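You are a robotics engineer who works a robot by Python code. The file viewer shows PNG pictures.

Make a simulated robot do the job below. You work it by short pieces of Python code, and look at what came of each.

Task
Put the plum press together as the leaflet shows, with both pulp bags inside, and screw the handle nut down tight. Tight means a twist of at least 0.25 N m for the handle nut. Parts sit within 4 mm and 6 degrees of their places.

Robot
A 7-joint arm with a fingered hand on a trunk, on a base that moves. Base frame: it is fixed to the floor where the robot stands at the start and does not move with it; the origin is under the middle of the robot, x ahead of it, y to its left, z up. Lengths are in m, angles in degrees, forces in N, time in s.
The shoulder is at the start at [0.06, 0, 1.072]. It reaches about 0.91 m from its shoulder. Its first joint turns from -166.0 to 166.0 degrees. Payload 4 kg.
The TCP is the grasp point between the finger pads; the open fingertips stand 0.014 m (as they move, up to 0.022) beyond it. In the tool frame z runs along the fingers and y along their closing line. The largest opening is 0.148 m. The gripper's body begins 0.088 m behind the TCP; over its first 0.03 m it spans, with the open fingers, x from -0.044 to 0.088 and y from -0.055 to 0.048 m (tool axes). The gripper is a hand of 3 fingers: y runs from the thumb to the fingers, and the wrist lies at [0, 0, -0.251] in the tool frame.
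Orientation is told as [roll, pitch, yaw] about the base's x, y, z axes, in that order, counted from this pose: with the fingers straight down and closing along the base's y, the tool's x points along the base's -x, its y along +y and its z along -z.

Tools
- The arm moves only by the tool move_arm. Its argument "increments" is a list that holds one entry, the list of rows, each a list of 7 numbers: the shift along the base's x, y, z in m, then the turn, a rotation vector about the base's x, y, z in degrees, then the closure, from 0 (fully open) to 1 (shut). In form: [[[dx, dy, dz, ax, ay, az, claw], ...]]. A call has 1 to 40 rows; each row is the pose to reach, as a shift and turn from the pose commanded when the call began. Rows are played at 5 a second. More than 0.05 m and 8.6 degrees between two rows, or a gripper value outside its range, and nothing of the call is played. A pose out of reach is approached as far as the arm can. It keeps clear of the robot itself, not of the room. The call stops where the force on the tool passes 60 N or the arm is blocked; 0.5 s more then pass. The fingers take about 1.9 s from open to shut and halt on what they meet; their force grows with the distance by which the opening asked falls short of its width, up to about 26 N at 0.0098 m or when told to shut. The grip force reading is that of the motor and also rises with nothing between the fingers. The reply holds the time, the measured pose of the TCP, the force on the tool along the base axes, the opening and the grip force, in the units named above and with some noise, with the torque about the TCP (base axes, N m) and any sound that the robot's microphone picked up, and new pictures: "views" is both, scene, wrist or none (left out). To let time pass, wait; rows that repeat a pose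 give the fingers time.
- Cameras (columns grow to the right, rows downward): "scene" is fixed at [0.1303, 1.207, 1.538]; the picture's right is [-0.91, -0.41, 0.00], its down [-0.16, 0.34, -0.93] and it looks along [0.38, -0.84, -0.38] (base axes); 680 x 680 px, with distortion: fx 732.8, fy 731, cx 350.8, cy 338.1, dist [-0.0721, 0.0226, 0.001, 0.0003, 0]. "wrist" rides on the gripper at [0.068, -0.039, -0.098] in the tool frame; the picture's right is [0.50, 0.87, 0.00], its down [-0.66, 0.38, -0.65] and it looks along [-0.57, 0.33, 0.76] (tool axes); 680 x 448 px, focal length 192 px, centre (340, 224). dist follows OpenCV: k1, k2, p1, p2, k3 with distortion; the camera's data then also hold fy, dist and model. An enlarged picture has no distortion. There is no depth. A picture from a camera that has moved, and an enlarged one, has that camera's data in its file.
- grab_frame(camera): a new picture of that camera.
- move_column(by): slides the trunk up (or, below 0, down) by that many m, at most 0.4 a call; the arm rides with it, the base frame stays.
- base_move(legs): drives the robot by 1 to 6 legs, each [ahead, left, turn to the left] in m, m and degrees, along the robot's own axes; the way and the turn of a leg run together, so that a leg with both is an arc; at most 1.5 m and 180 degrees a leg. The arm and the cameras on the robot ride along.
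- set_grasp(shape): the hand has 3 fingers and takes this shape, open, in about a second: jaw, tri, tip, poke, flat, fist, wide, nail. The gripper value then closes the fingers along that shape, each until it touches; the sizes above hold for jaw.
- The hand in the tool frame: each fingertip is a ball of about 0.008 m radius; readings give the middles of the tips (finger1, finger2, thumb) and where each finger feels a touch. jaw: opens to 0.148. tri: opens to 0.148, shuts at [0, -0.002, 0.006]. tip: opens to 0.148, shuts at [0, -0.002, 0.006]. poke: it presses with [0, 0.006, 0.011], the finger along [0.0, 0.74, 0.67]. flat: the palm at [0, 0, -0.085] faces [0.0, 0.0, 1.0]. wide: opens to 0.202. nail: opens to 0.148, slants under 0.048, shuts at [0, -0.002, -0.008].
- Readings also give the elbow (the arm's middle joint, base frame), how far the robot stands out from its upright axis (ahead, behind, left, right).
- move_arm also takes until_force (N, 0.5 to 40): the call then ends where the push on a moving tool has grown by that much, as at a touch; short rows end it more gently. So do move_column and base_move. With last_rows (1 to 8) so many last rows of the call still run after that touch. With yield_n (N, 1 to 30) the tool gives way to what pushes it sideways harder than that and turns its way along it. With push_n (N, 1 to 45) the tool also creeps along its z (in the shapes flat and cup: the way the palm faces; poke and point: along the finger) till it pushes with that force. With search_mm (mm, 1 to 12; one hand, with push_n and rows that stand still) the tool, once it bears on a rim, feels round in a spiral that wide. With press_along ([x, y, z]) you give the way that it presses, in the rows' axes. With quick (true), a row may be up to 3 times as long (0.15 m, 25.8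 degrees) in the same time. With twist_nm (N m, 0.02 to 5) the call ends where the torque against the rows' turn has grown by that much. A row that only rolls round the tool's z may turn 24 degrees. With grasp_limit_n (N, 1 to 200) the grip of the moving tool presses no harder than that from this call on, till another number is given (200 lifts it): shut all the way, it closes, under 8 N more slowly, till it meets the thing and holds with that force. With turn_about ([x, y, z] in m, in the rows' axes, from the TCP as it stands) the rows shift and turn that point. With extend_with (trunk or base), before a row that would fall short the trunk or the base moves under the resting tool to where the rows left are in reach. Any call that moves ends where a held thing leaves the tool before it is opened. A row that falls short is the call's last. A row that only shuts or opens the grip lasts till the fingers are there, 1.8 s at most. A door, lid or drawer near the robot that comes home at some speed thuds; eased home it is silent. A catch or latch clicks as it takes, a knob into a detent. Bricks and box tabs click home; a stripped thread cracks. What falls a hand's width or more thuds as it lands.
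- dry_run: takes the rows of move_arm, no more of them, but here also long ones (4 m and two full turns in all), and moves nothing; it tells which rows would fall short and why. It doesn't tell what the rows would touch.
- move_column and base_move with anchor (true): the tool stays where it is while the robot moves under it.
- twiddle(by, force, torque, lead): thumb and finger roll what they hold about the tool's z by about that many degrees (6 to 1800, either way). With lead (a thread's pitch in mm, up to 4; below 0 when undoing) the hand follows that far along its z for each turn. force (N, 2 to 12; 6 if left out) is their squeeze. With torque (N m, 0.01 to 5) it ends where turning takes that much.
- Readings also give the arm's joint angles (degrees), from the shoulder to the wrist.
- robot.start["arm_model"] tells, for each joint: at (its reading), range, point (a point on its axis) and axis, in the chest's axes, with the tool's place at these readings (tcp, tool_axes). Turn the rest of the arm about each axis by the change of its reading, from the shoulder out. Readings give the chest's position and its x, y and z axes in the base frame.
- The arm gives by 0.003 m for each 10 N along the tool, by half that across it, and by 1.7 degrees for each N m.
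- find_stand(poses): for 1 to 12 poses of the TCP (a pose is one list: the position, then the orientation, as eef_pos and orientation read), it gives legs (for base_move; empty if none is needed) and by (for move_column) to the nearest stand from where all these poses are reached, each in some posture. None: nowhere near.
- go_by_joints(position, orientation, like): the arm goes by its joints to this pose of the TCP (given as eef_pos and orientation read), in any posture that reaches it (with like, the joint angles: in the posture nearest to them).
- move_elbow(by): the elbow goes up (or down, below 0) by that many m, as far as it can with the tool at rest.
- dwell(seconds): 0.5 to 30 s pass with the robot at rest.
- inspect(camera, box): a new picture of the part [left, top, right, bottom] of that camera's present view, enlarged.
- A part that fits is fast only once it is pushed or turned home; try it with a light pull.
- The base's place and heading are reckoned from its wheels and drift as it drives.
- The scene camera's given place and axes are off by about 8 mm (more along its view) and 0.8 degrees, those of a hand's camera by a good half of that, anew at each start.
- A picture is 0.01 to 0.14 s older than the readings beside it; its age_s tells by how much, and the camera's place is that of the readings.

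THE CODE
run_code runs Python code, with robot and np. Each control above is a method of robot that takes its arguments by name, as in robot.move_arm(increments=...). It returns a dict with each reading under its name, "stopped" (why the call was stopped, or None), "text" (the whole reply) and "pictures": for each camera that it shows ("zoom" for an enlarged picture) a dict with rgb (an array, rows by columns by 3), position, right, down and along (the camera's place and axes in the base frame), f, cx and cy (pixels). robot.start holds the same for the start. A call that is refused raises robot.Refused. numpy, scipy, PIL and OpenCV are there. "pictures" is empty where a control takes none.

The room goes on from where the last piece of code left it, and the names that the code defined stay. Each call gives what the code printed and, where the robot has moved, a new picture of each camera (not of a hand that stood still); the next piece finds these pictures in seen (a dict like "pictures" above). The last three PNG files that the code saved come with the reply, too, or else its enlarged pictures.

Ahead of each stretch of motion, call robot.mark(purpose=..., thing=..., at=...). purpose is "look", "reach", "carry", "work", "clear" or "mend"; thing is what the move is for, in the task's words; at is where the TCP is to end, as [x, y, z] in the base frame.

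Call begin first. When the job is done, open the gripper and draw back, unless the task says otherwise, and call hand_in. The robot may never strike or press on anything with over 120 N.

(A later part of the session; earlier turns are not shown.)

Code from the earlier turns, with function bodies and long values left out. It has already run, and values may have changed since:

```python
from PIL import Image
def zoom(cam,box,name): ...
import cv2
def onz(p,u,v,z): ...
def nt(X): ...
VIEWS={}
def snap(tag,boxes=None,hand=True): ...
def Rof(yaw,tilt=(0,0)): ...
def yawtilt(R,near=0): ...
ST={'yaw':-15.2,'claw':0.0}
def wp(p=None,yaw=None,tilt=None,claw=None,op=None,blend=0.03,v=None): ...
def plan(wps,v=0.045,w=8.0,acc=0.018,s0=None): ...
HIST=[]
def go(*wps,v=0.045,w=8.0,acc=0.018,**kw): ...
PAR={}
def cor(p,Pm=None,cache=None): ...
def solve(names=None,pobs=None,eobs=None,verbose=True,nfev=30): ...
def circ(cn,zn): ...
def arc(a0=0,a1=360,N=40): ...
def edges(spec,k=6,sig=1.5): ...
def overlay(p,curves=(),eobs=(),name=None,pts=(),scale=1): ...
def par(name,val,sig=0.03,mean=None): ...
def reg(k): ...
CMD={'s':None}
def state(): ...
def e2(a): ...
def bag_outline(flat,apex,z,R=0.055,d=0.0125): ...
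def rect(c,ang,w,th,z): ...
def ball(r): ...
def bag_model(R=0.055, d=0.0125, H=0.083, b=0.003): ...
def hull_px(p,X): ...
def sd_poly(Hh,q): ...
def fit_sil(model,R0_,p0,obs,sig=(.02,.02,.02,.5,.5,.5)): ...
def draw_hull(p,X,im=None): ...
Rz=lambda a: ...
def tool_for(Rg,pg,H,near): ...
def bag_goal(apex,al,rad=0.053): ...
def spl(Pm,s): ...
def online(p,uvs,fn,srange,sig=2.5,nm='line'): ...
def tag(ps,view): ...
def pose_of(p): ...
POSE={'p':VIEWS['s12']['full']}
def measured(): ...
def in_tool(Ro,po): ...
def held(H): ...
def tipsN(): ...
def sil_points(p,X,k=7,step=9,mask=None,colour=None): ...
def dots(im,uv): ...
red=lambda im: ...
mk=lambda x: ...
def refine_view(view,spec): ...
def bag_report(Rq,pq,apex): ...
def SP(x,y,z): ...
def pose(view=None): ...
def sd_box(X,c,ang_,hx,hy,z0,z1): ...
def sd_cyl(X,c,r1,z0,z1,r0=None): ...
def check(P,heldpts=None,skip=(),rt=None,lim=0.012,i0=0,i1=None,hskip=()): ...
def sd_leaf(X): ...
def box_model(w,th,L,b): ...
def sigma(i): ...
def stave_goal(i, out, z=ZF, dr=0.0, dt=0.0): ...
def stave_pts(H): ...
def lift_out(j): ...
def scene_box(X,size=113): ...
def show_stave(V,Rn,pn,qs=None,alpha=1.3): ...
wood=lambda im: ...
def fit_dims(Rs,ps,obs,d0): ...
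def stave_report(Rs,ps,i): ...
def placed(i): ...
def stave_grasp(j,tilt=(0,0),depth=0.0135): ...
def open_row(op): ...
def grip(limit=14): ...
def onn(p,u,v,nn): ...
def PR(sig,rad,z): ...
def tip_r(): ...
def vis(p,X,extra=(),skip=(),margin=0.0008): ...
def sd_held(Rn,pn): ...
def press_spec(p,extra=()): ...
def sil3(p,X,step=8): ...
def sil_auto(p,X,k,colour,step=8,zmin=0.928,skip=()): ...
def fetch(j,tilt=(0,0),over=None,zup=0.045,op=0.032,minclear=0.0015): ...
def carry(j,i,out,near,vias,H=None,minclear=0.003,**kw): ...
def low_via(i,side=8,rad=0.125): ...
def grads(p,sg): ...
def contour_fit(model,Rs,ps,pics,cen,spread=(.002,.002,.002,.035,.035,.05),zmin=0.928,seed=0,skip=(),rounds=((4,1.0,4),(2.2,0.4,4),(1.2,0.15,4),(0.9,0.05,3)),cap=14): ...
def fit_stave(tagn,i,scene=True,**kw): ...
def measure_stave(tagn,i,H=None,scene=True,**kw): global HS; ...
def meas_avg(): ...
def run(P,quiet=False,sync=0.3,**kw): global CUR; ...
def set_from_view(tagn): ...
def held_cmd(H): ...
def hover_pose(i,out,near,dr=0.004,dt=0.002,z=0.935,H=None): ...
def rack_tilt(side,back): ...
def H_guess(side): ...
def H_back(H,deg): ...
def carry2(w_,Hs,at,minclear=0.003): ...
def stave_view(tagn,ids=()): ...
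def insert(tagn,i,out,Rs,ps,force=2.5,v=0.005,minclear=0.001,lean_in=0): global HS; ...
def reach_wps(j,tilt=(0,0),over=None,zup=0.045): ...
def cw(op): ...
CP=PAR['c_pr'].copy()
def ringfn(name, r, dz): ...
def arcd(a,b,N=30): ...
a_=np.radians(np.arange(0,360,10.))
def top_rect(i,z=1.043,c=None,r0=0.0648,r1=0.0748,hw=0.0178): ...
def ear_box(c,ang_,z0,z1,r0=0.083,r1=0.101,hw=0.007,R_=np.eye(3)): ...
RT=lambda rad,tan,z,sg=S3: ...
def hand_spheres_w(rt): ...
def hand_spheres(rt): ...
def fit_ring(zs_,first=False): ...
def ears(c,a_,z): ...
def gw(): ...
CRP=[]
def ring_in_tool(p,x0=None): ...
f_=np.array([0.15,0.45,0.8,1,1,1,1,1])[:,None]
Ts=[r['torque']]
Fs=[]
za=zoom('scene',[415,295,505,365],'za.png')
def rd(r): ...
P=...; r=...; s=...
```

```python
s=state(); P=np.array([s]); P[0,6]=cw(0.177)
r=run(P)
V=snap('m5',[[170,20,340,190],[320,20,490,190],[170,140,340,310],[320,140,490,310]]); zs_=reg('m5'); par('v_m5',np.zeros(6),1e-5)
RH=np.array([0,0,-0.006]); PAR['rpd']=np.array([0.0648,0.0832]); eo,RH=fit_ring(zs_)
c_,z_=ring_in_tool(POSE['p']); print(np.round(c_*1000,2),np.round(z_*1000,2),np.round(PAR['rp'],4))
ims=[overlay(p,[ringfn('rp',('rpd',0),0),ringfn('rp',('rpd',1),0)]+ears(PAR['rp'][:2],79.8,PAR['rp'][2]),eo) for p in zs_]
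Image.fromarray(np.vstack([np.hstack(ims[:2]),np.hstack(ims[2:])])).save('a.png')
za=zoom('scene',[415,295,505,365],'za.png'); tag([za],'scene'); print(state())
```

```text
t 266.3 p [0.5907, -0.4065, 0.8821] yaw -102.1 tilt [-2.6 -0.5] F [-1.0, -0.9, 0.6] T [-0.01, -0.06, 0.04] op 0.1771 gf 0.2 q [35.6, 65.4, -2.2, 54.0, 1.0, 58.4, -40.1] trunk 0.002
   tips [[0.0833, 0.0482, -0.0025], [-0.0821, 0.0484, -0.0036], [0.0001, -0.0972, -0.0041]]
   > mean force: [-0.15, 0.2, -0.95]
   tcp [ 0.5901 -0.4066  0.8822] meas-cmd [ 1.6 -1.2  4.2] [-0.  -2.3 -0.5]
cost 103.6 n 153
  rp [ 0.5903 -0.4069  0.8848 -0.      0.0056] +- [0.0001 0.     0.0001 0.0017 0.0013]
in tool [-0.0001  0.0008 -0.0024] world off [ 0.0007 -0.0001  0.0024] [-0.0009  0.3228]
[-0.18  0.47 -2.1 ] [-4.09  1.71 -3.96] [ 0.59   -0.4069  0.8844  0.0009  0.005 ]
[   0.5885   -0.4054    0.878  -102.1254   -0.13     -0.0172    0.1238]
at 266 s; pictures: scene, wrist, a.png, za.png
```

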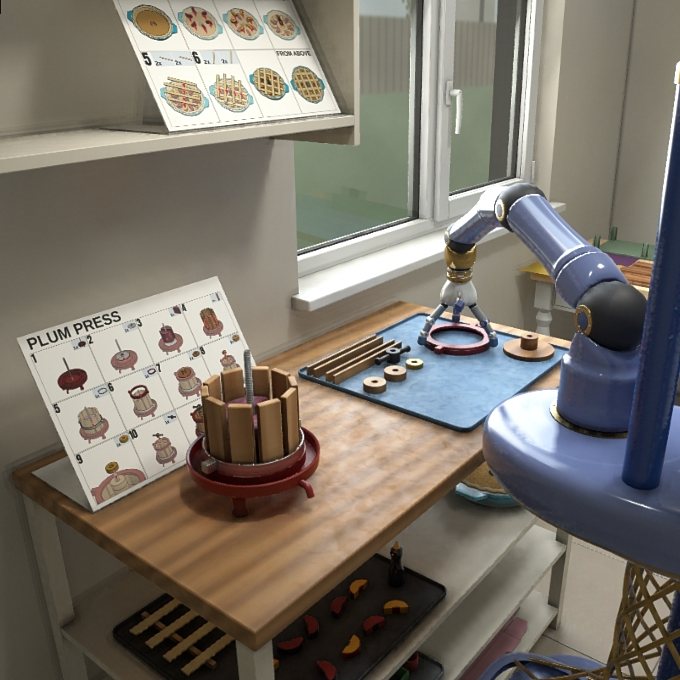

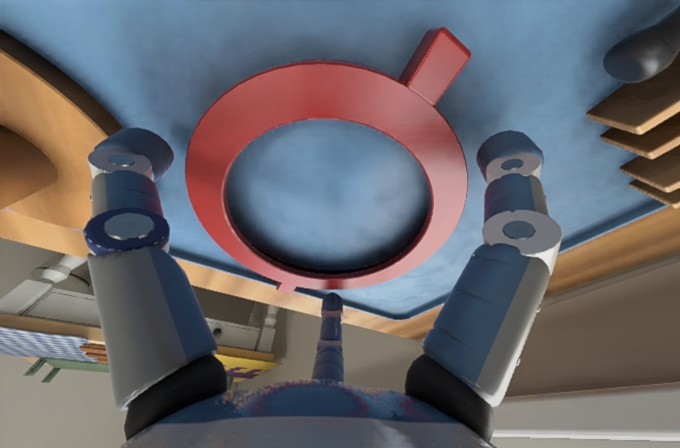

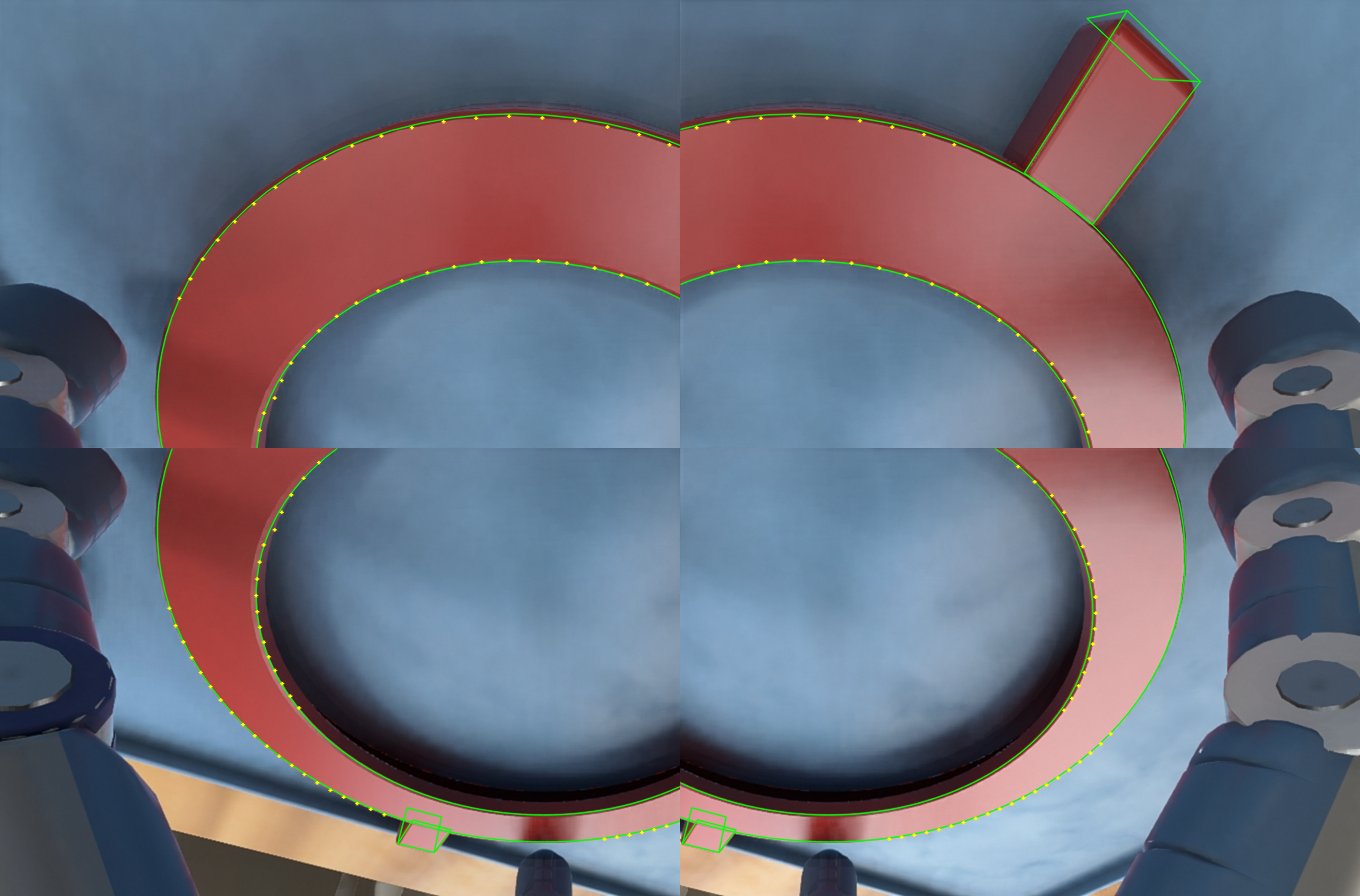

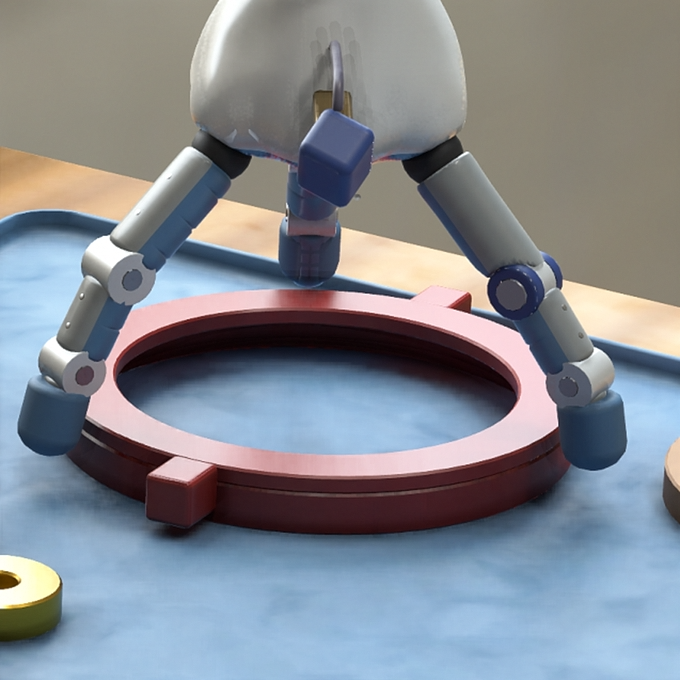

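```python
m=meas_avg(); CMD['s']=m.copy(); print(m)
Rt,Pt=pose(); d=np.r_[PAR['rp'][:2]-Pt[:2],(PAR['rp'][2]-0.0082)-Pt[2]]; print(d)
r=go(wp(m[:3]+d,tilt=(0,0),yaw=-102),v=0.004,acc=0.004,w=1.2)
c_,z_=ring_in_tool(POSE['p'],np.array([0,0,-0.008])); print(np.round(c_*1000,2),np.round(z_*1000,2),np.round(PAR['rp'],4))
```

```text
[   0.5901   -0.4066    0.8822 -102.1375   -2.4721   -0.4731    0.1238]
[ 0.0004 -0.0002 -0.0061]
t 267.2 p [0.5882, -0.406, 0.8723] yaw -101.8 tilt [2.4 0.3] F [-0.1, -0.5, 1.2] T [-0.07, -0.03, 0.02] op 0.1777 gf 0.0 q [37.3, 71.0, -0.8, 44.3, 2.1, 66.8, -41.8] trunk 0.002
   tips [[0.0833, 0.0482, -0.0025], [-0.0838, 0.0481, -0.0041], [0.0001, -0.0972, -0.0041]]
   > touch: [-, [-0.0835, 0.0484, 0.0043], -]
   tcp [ 0.5883 -0.4058  0.8727] meas-cmd [-2.3  1.  -3.4] [0.1 2.4 0.3]
[ 0.1   2.04 -9.84] [ -5.97 -10.47 -13.35] [ 0.5904 -0.4063  0.8829  0.0198  0.0518]
at 267 s; pictures: scene, wrist
```

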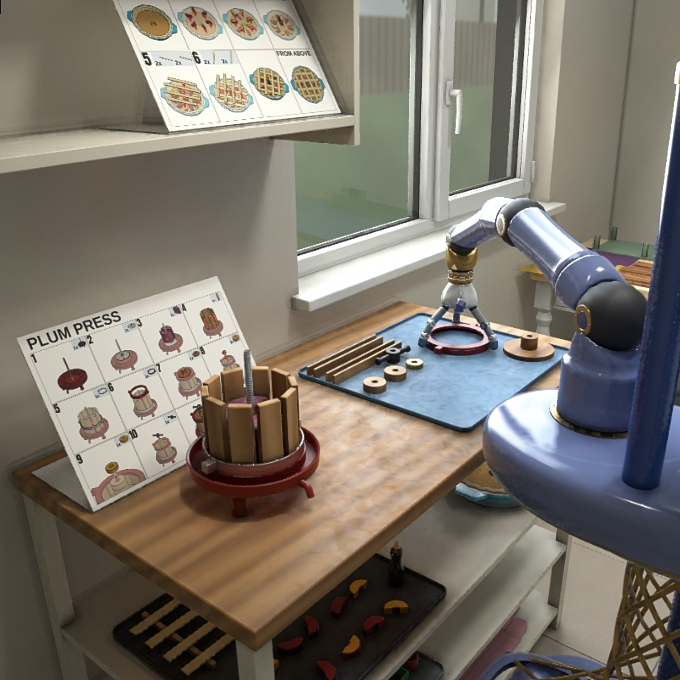

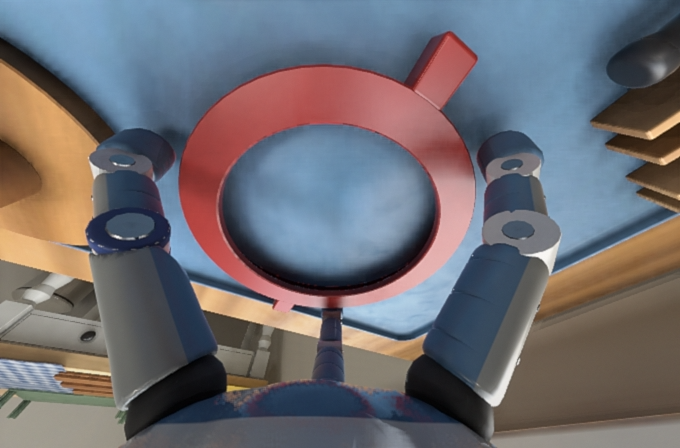

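```python
CMD['s']=np.r_[0.5886,-0.4057,0.8721,-101.9,2.37,0.38,ST['claw']]
r=go(wp([0.5902,-0.4067,0.8762],tilt=(0,0),yaw=-102),v=0.004,acc=0.004,w=1.2)
c_,z_=ring_in_tool(POSE['p'],np.array([0,0,-0.008])); print(np.round(c_*1000,2),np.round(z_*1000,2),np.round(PAR['rp'],4))
```

```text
t 268.2 p [0.5897, -0.4058, 0.8744] yaw -101.9 tilt [-0.2 -0.1] F [-0.9, -0.1, -0.6] T [0.01, 0.03, -0.02] op 0.1777 gf 0.2 q [36.3, 68.3, -1.5, 49.3, 1.4, 62.3, -40.8] trunk 0.002
   tips [[0.0833, 0.0482, -0.0025], [-0.0838, 0.0481, -0.0041], [0.0001, -0.0972, -0.0041]]
   tcp [ 0.5891 -0.4062  0.8749] meas-cmd [-1.1  0.5 -1.3] [-0.  -0.3  0.1]
[-0.17  0.96 -8.76] [-8.83 -8.25 -9.23] [ 0.5895 -0.407   0.8843 -0.0005  0.0061]
at 268 s; pictures: scene, wrist
```

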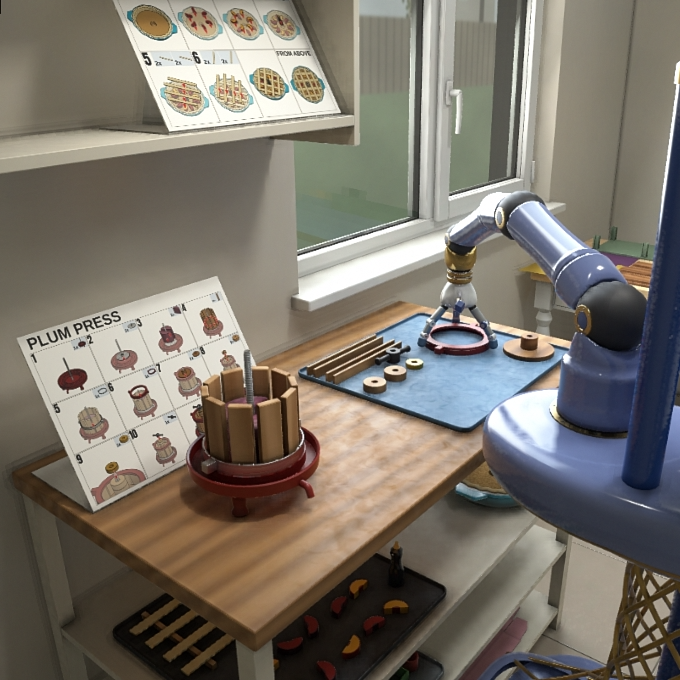

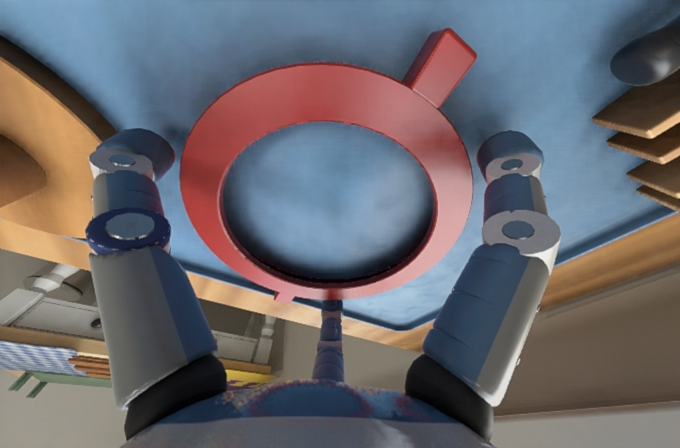

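```python
s=state(); P=np.array([s]*5); P[:,2]+=0.0010; P[:,4]+=0.3; P[:,0]+=0.0005; P[1:,6]=1
r=run(P,grasp_limit_n=200)
CRP=[(POSE['p'],r['clock'],'')]
if r['grip_force']>20 and r['opening']>0.158:
    robot.mark(purpose='carry',thing='top ring',at=[float(CP[0]),float(CP[1]),1.046])
    s=state(); P=np.array([s]*10); P[:,2]+=np.array([0.0008,0.0018,0.0028,0.0038,0.0048,0.0058,0.0068,0.0075,0.0075,0.0075])
    r=run(P); CRP.append((POSE['p'],r['clock'],''))
for p,t_,tx in CRP: c_,z_=ring_in_tool(p,np.array([0,0,-0.006])); print(t_,np.round(c_*1000,2),np.round(z_*1000,2),np.round(PAR['rp'],4))
```

```text
t 269.9 p [0.5909, -0.4051, 0.8772] yaw -102.1 tilt [0.2 0.5] F [0.1, 0.4, 2.8] T [0.03, 0.05, -0.1] op 0.1628 gf 26.1 q [36.2, 68.8, -1.5, 47.8, 1.4, 63.8, -40.6] trunk 0.002
   tips [[0.0747, 0.0423, 0.0027], [-0.0782, 0.0465, 0.0007], [0.0, -0.0897, 0.0013]]
   > mean force: [0.26, 0.52, 2.16]
   > touch: [[0.0703, 0.0397, -0.0023], [-0.0725, 0.0421, -0.006], [-0.0008, -0.0843, -0.0047]]
   tcp [ 0.5912 -0.4055  0.8772] meas-cmd [0.5 1.2 0. ] [-0.  -0.1  0.4]
t 271.9 p [0.5907, -0.4064, 0.8818] yaw -101.9 tilt [0.3 0.4] F [-0.2, 0.4, -5.5] T [0.01, 0.02, 0.02] op 0.1616 gf 25.9 q [36.4, 68.3, -1.5, 47.9, 1.5, 64.1, -40.9] trunk 0.002
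   tips [[0.0735, 0.043, 0.0032], [-0.0779, 0.0454, 0.0005], [0.0001, -0.09, 0.0006]]
   > mean force: [0.15, 0.01, -5.61]
   > touch: [[0.0702, 0.0396, -0.0017], [-0.0732, 0.0421, -0.0045], [-0.0011, -0.0839, -0.0042]]
   tcp [ 0.5904 -0.4069  0.882 ] meas-cmd [-0.3 -0.2 -2.7] [-0.  -0.   0.2]
269.9 [-1.13 -0.34 -6.13] [-5.79 -6.56 -6.02] [ 0.591  -0.4069  0.8834 -0.0015  0.0062]
271.9 [-1.05 -0.49 -5.5 ] [-5.25 -5.98 -5.25] [ 0.5895 -0.4083  0.8876 -0.0011  0.0011]
at 272 s; pictures: scene, wrist
```

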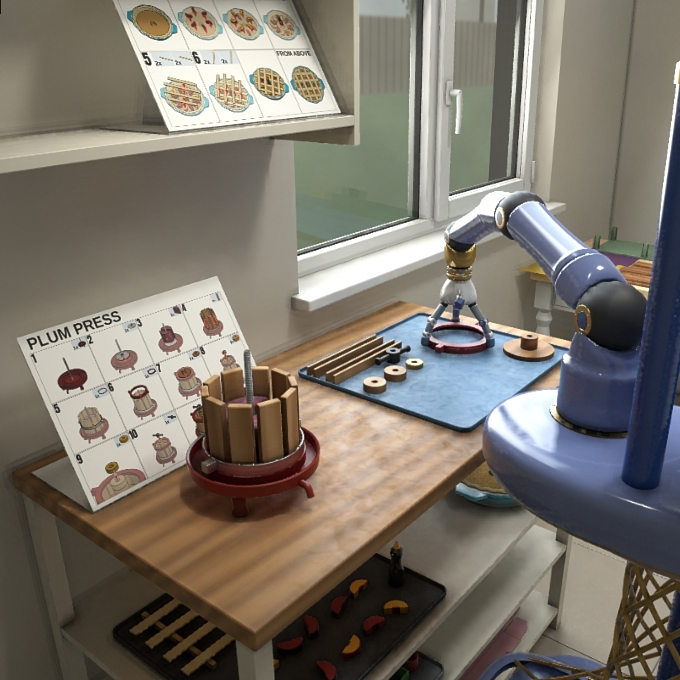

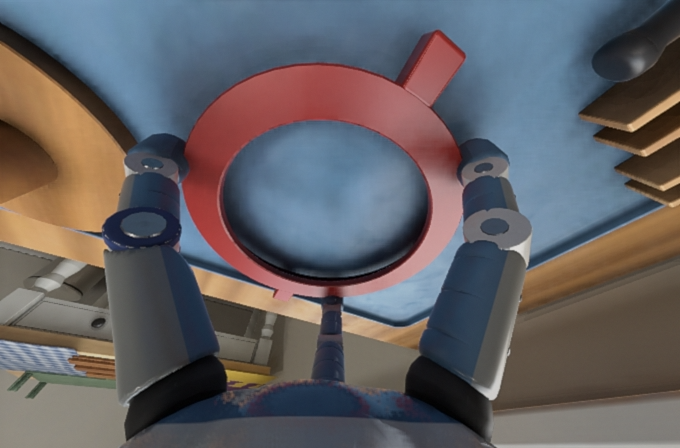

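```python
CRP.append(gw())
r2=robot.dwell(seconds=3); print(rd(r2)); CRP.append(gw())
for p,t_,tx in CRP[-3:]: c_,z_=ring_in_tool(p,np.array([-0.001,0,-0.0055])); print(t_,np.round(c_*1000,2),np.round(z_*1000,2),np.round(PAR['rp'],4))
```

```text
{'z': 0.8817, 'F': ['[-0.06, 0.1, -5.29]'], 'T': [0.03, -0.01, -0.04], 'touch': ['[[0.0696, 0.0399, -0.0018], [-0.0729, 0.0422, -0.005], [-0.0016, -0.0849, -0.0037]]'], 'tips': [[0.0735, 0.043, 0.0032], [-0.0779, 0.0454, 0.0005], [0.0001, -0.09, 0.0006]], 'op': 0.1616, 'gf': 26.3, 'st': None}
271.9 [-1.36 -0.57 -5.52] [-5.63 -5.81 -5.14] [ 0.5893 -0.4086  0.8876  0.0022 -0.0014]
None [-1.36 -0.57 -5.52] [-5.63 -5.8  -5.14] [ 0.5893 -0.4086  0.8876  0.0023 -0.0014]
None [-1.49 -0.82 -5.5 ] [-5.48 -5.82 -5.19] [ 0.5891 -0.4087  0.8875  0.0015 -0.0003]
at 275 s; pictures: scene, wrist
```

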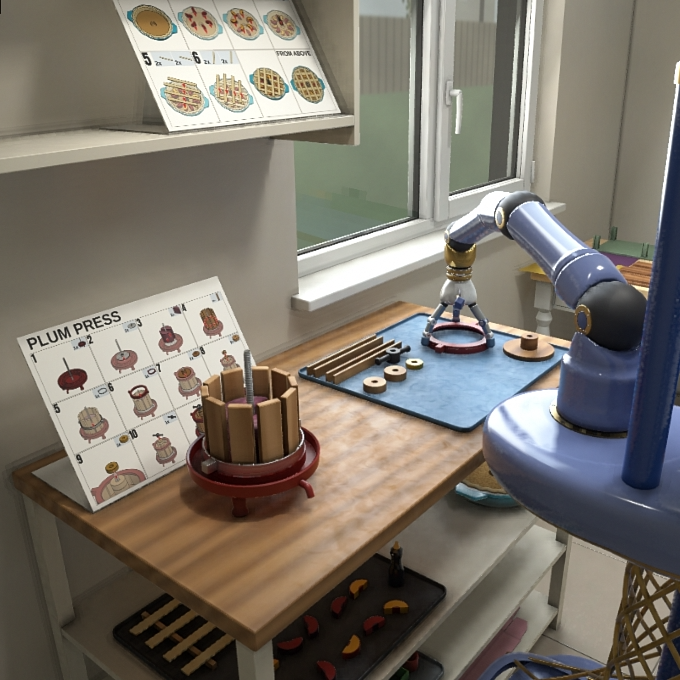

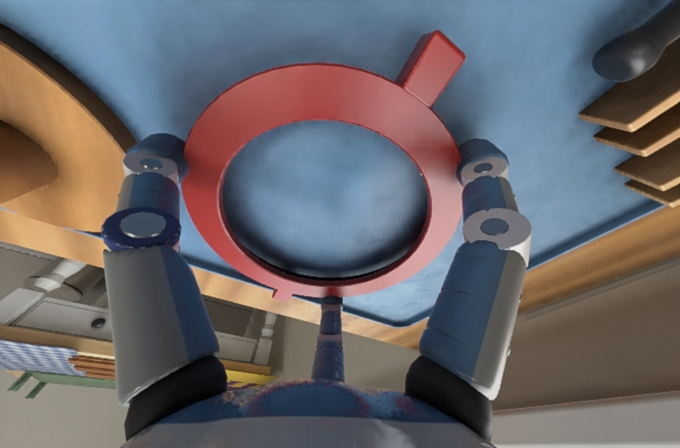

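```python
V=snap('m6',[[370,15,490,115],[245,270,320,315]]); zs_=reg('m6'); par('v_m6',np.zeros(6),1e-5)
c_,z_=ring_in_tool(V['full'],np.array([-0.001,0,-0.0055])); RH=c_.copy()
Image.fromarray(np.vstack([overlay(p,ears(PAR['rp'][:2],80.0,PAR['rp'][2])) for p in zs_])).save('a.png')
print(pose_of(V['full'])[1],yawtilt(pose_of(V['full'])[0],ST['yaw']),state())
```

```text
[ 0.5902 -0.4074  0.882 ] (np.float64(-102.00819223784933), array([0.261 , 0.1625])) [   0.5907   -0.4067    0.8847 -102.        0.3       0.        1.    ]
at 275 s; pictures: a.png
```

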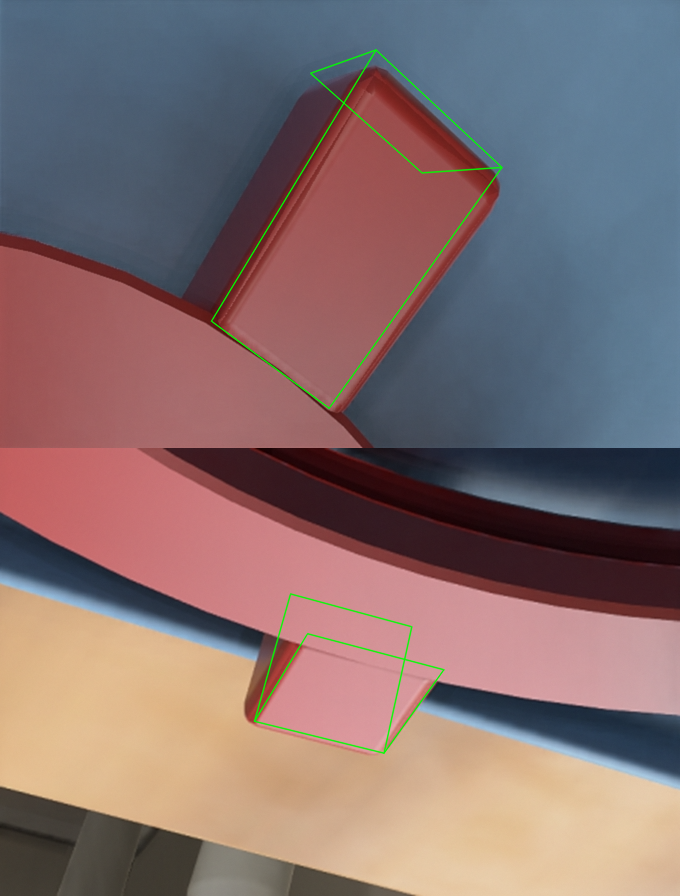

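```python
YR=-107.5
rg_pts=np.vstack([np.stack([RH[0]+0.083*np.cos(a_),RH[1]+0.083*np.sin(a_),np.full_like(a_,z_)],1) for z_ in (-0.006,0.0145)]+[np.array([Rof(-102).T@np.r_[0.103*e2(79.7+d_),-0.012] for d_ in (0,180)])])
s=state()
P=plan([wp([s[0]-0.008,s[1]+0.025,0.912],blend=0.03),wp([0.545,-0.22,0.93],yaw=-105,blend=0.08),wp([0.55,-0.08,0.95],yaw=YR,tilt=(0,0))],v=0.028,acc=0.004)
check(P,rg_pts,rt=0.088,lim=0.02,i0=2)
r=run(P,sync=0.0)
c_,z_=ring_in_tool(POSE['p'],RH); print(np.round(c_*1000,2),np.round(z_*1000,2),np.round(PAR['rp'],4))
```

```text
19 rows; reach 0.6260 at 2.0; near: {'tray': (np.float64(11.5), 2.0, 'held'), 'nut': (np.float64(18.4), 4.5, 'h0')}
t 279.0 p [0.5512, -0.0797, 0.9507] yaw -107.5 tilt [ 0.2 -0.2] F [-0.7, 0.5, -4.8] T [-0.02, -0.01, -0.02] op 0.1615 gf 26.1 q [9.6, 24.2, -1.9, 120.6, 1.7, 35.2, -10.5] trunk 0.002
   tips [[0.0743, 0.0414, 0.0027], [-0.0779, 0.0454, 0.0005], [0.0001, -0.09, 0.0006]]
   > touch: [[0.0694, 0.0399, -0.0016], [-0.073, 0.0422, -0.0035], [0.0001, -0.0846, -0.0038]]
   tcp [ 0.551  -0.0797  0.9506] meas-cmd [1.  0.3 0.6] [ 0.1  0.2 -0. ]
[-1.72 -1.77 -4.93] [-6.23 -4.77 -3.92] [ 0.5486 -0.0808  0.9554  0.0094 -0.0153]
at 279 s; pictures: scene, wrist
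```

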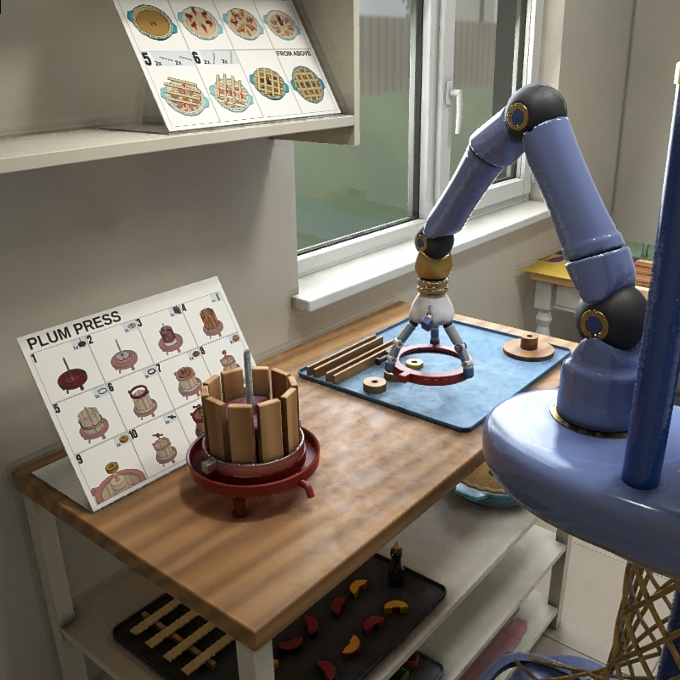

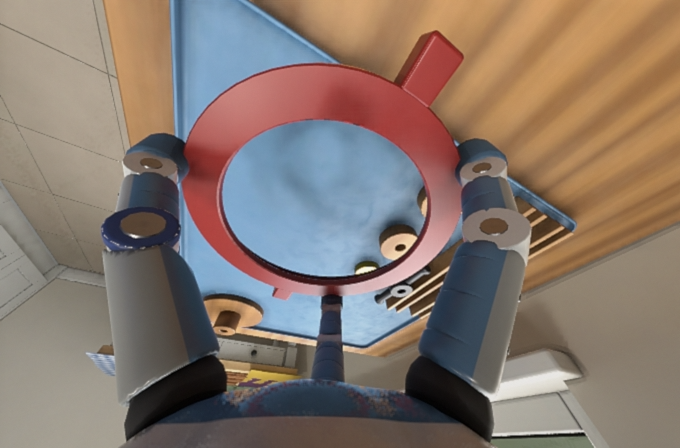

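```python
V=snap('m7',[[370,15,490,115],[245,270,320,315]]); reg('m7')
A_=[p['rgb'] for p in VIEWS['m6']['z']]; B_=[p['rgb'] for p in V['z']]
def mixe(a,b):
    e=cv2.Canny(cv2.GaussianBlur(a,(0,0),1.5),15,40); o=b.copy(); o[e>0]=(0,255,0); return o
fa=cv2.resize(VIEWS['m6']['full']['rgb'][40:320,150:510],None,fx=2,fy=2,interpolation=cv2.INTER_CUBIC); fb=cv2.resize(V['full']['rgb'][40:320,150:510],None,fx=2,fy=2,interpolation=cv2.INTER_CUBIC)
im=np.zeros((896,1400,3),np.uint8); im[:,:680]=np.vstack([mixe(A_[0],B_[0]),mixe(A_[1],B_[1])]); im[:560,680:]=mixe(fa,fb)
Image.fromarray(im).save('a.png')
```

```text
at 279 s; pictures: a.png
```

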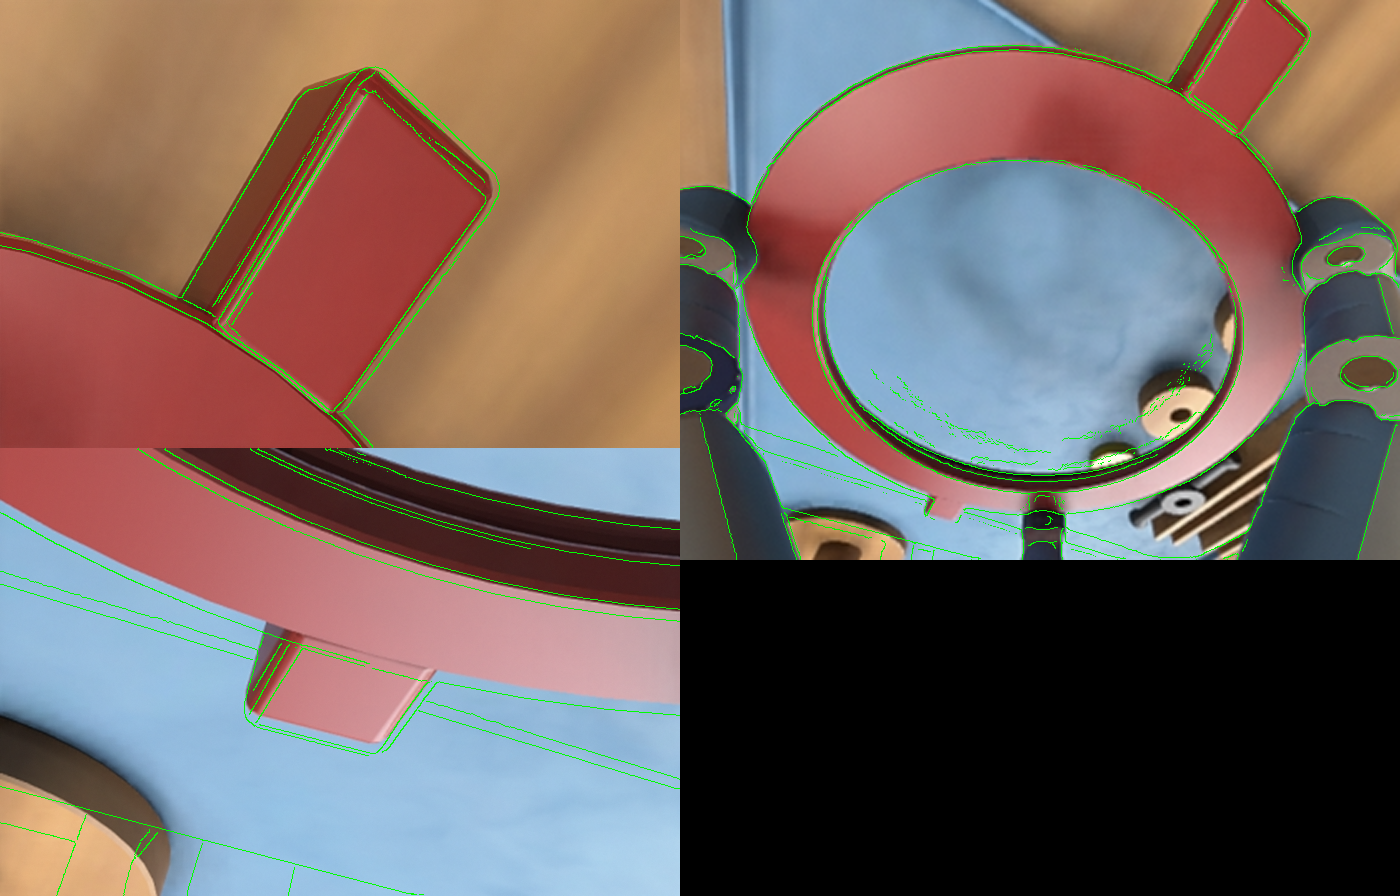

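```python
RH=np.array([-0.0014,-0.0009,-0.0049])
G=CP-(Rof(YR)@RH)[:2]
P=plan([wp([0.632,0.135,1.128],blend=0.08),wp([G[0],G[1],1.134],blend=0.018),wp([G[0],G[1],1.069],v=0.016)],v=0.03,acc=0.004)
rr_,b_=check(P,rg_pts,rt=0.088,lim=0.03)
r=run(P,sync=0.0)
V=snap('m8',[[170,20,340,190],[320,20,490,190],[170,140,340,310],[320,140,490,310]]); zs_=reg('m8'); par('v_m8',np.zeros(6),1e-5)
zB=zoom('scene',[185,320,325,460],'zb.png'); tag([zB],'scene')
Image.fromarray(POSE['p']['rgb']).resize((1360,896),Image.LANCZOS).save('w.png')
```

```text
26 rows; reach 0.6096 at 21.0; near: {'spindle': (np.float64(14.1), 17.25, 'held'), 'pl1': (np.float64(12.5), 26.0, 'held'), 'pl2': (np.float64(12.2), 26.0, 'held'), 'pl3': (np.float64(12.4), 26.0, 'held'), 'pl4': (np.float64(12.3), 26.0, 'held'), 'pl5': (np.float64(12.2), 26.0, 'held'), 'pl6': (np.float64(12.6), 26.0, 'held'), 'pl7': (np.float64(12.2), 26.0, 'held'), 'pl8': (np.float64(12.3), 26.0, 'held'), 'pl9': (np.float64(12.2), 26.0, 'held'), 'pl0': (np.float64(12.1), 26.0, 'held')}
t 282.1 p [0.6224, 0.1102, 1.1062] yaw -107.4 tilt [ 0.  -0.2] F [0.1, 0.1, -0.6] T [0.0, -0.02, -0.04] op 0.036 gf 25.9 q [-13.3, 13.6, 5.1, 103.4, -1.2, 62.9, 21.0] trunk 0.002
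   tips [[0.0053, 0.0007, -0.0062], [-0.0059, 0.0002, -0.0065], [0.0002, -0.0106, -0.0033]]
   > heard: thud
   > stopped in row 14: the held thing left the tool; the commanded pose is now the measured one
   tcp [0.6221 0.1104 1.1066] meas-cmd [0. 0. 0.] [0. 0. 0.]
at 283 s; pictures: scene, wrist, zb.png, w.png
```

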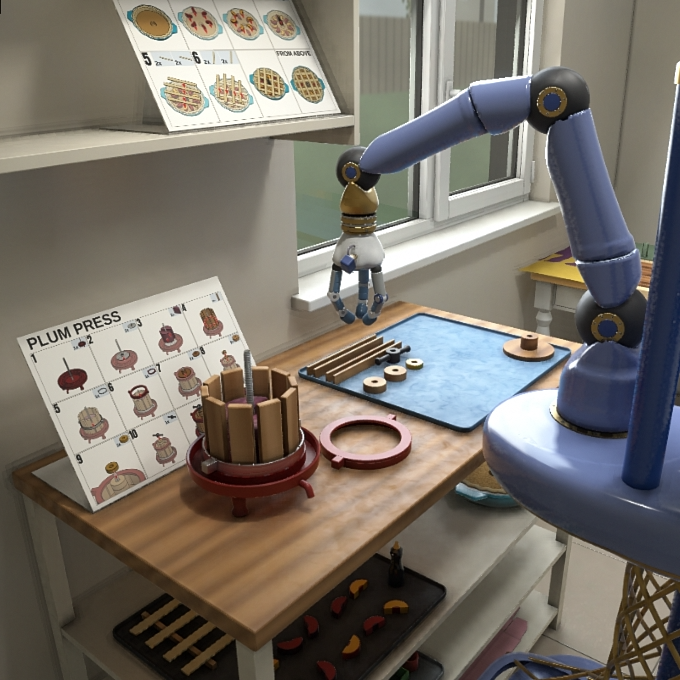

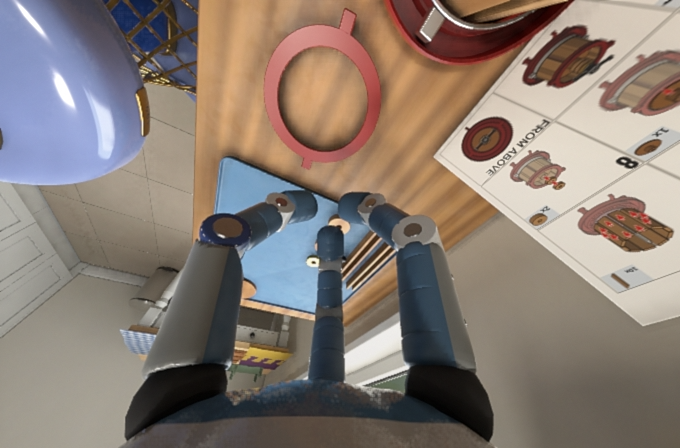

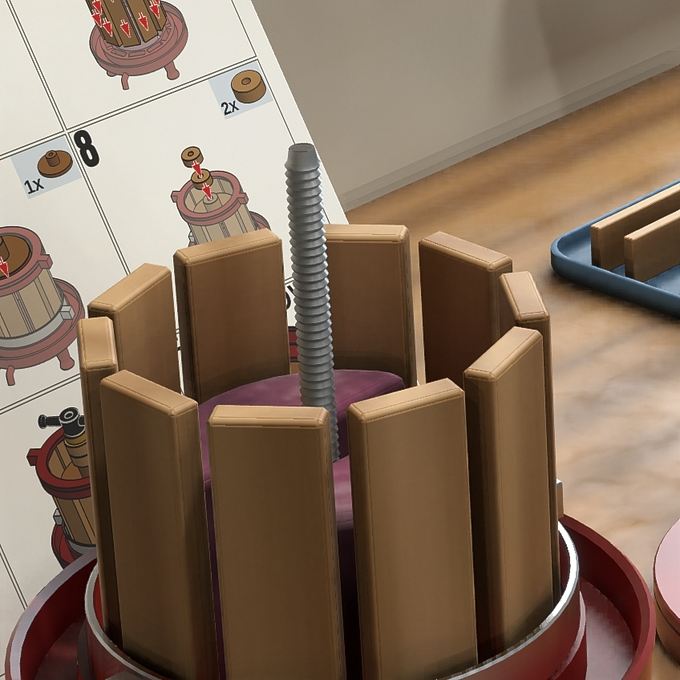

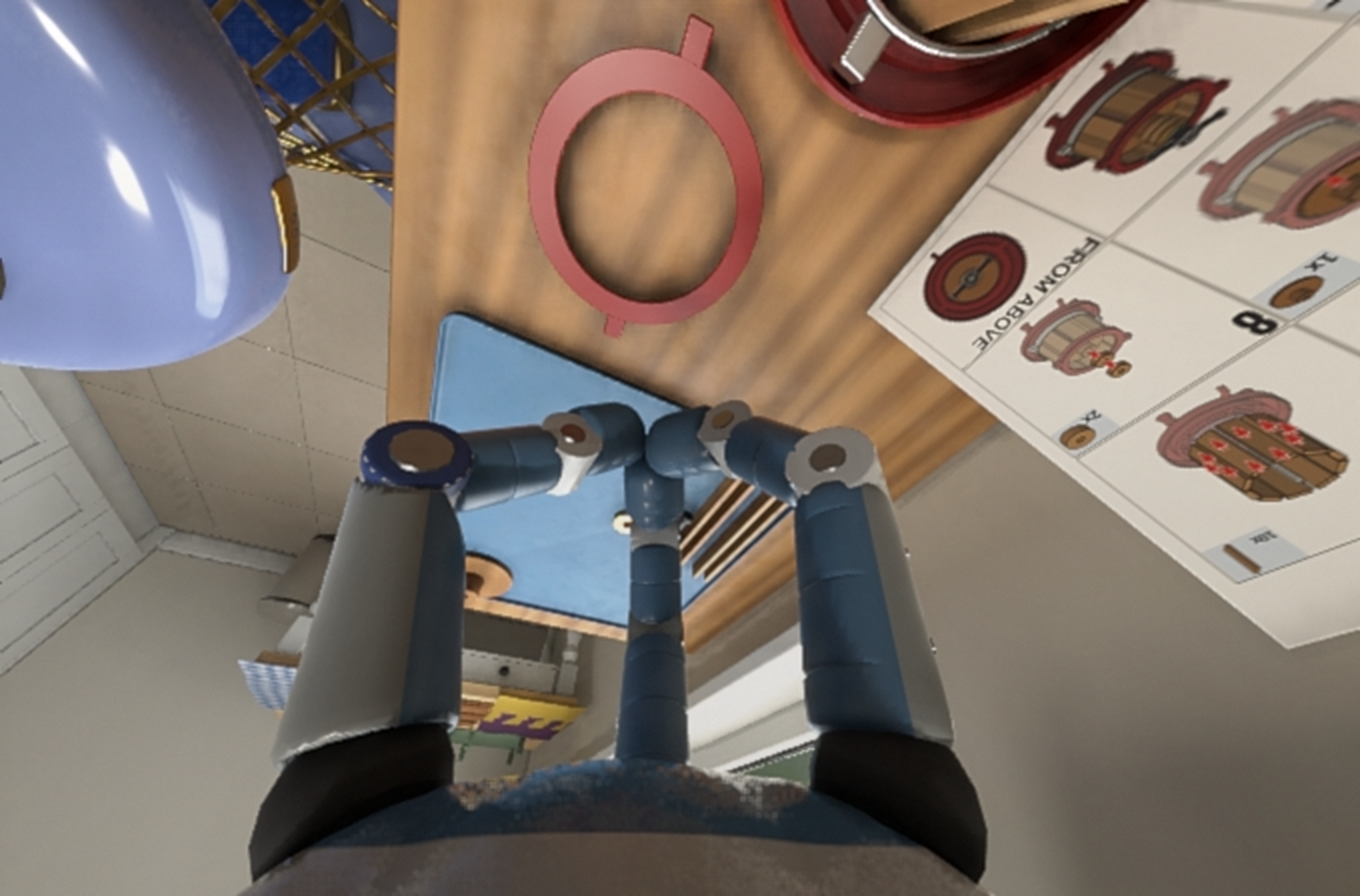

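```python
V=snap('n0',[[230,0,420,180],[300,0,390,60],[270,135,350,188]]); zs_=reg('n0'); par('v_n0',np.zeros(6),0.0007)
zR=zoom('scene',[310,390,420,490],'zb.png'); tag([zR],'scene')
zB=zoom('scene',[180,345,330,520],'za.png'); tag([zB],'scene')
overlay(zB,[top_rect(i) for i in range(10)]+[circ('c_pr','pr_rim'),ringfn('hq',0.083,0)],name='za.png',scale=2)
q=cor(V['full']); a1=onz(q,323,24,0.881); a2=onz(q,323,162,0.881); print(a1,a2)
par('c_ring',((a1+a2)/2)[:2],0.03); par('ring_o',np.array([0.881,0.083]),0.003); par('ring_i',np.array([0.881,0.0648]),0.003)
for k in (14,8,5):
    spec=[(zs_[0],circ('c_ring',z_),arc(N=90),z_) for z_ in ('ring_o','ring_i')]+[(zR,circ('c_ring','ring_o'),arcd(230,370,30),'so'),(zR,circ('c_ring','ring_i'),arcd(60,190,30),'si')]
    eo=edges(spec,k); solve(['c_ring','ring_o','ring_i'],[],eo,verbose=(k==5))
cur=[circ('c_ring','ring_o'),circ('c_ring','ring_i')]+ears(PAR['c_ring'],86,PAR['ring_o'][0])
im=np.zeros((1128,1360,3),np.uint8); im[:448,:680]=overlay(zs_[0],cur,eo); im[:448,680:]=overlay(zs_[1],cur); im[448:,:680]=overlay(zR,cur,eo); im[448:896,680:]=overlay(zs_[2],cur)
Image.fromarray(im).save('a.png')
```

```text
[0.5847 0.2206 0.881 ] [0.6125 0.0564 0.881 ]
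cost 40.5 n 243
  c_ring [0.5988 0.1379] +- [0.0001 0.0001]
  ring_o [0.8807 0.0831] +- [0.0002 0.0001]
  ring_i [0.8805 0.0653] +- [0.0001 0.0001]
at 285 s; pictures: zb.png, za.png, a.png
```

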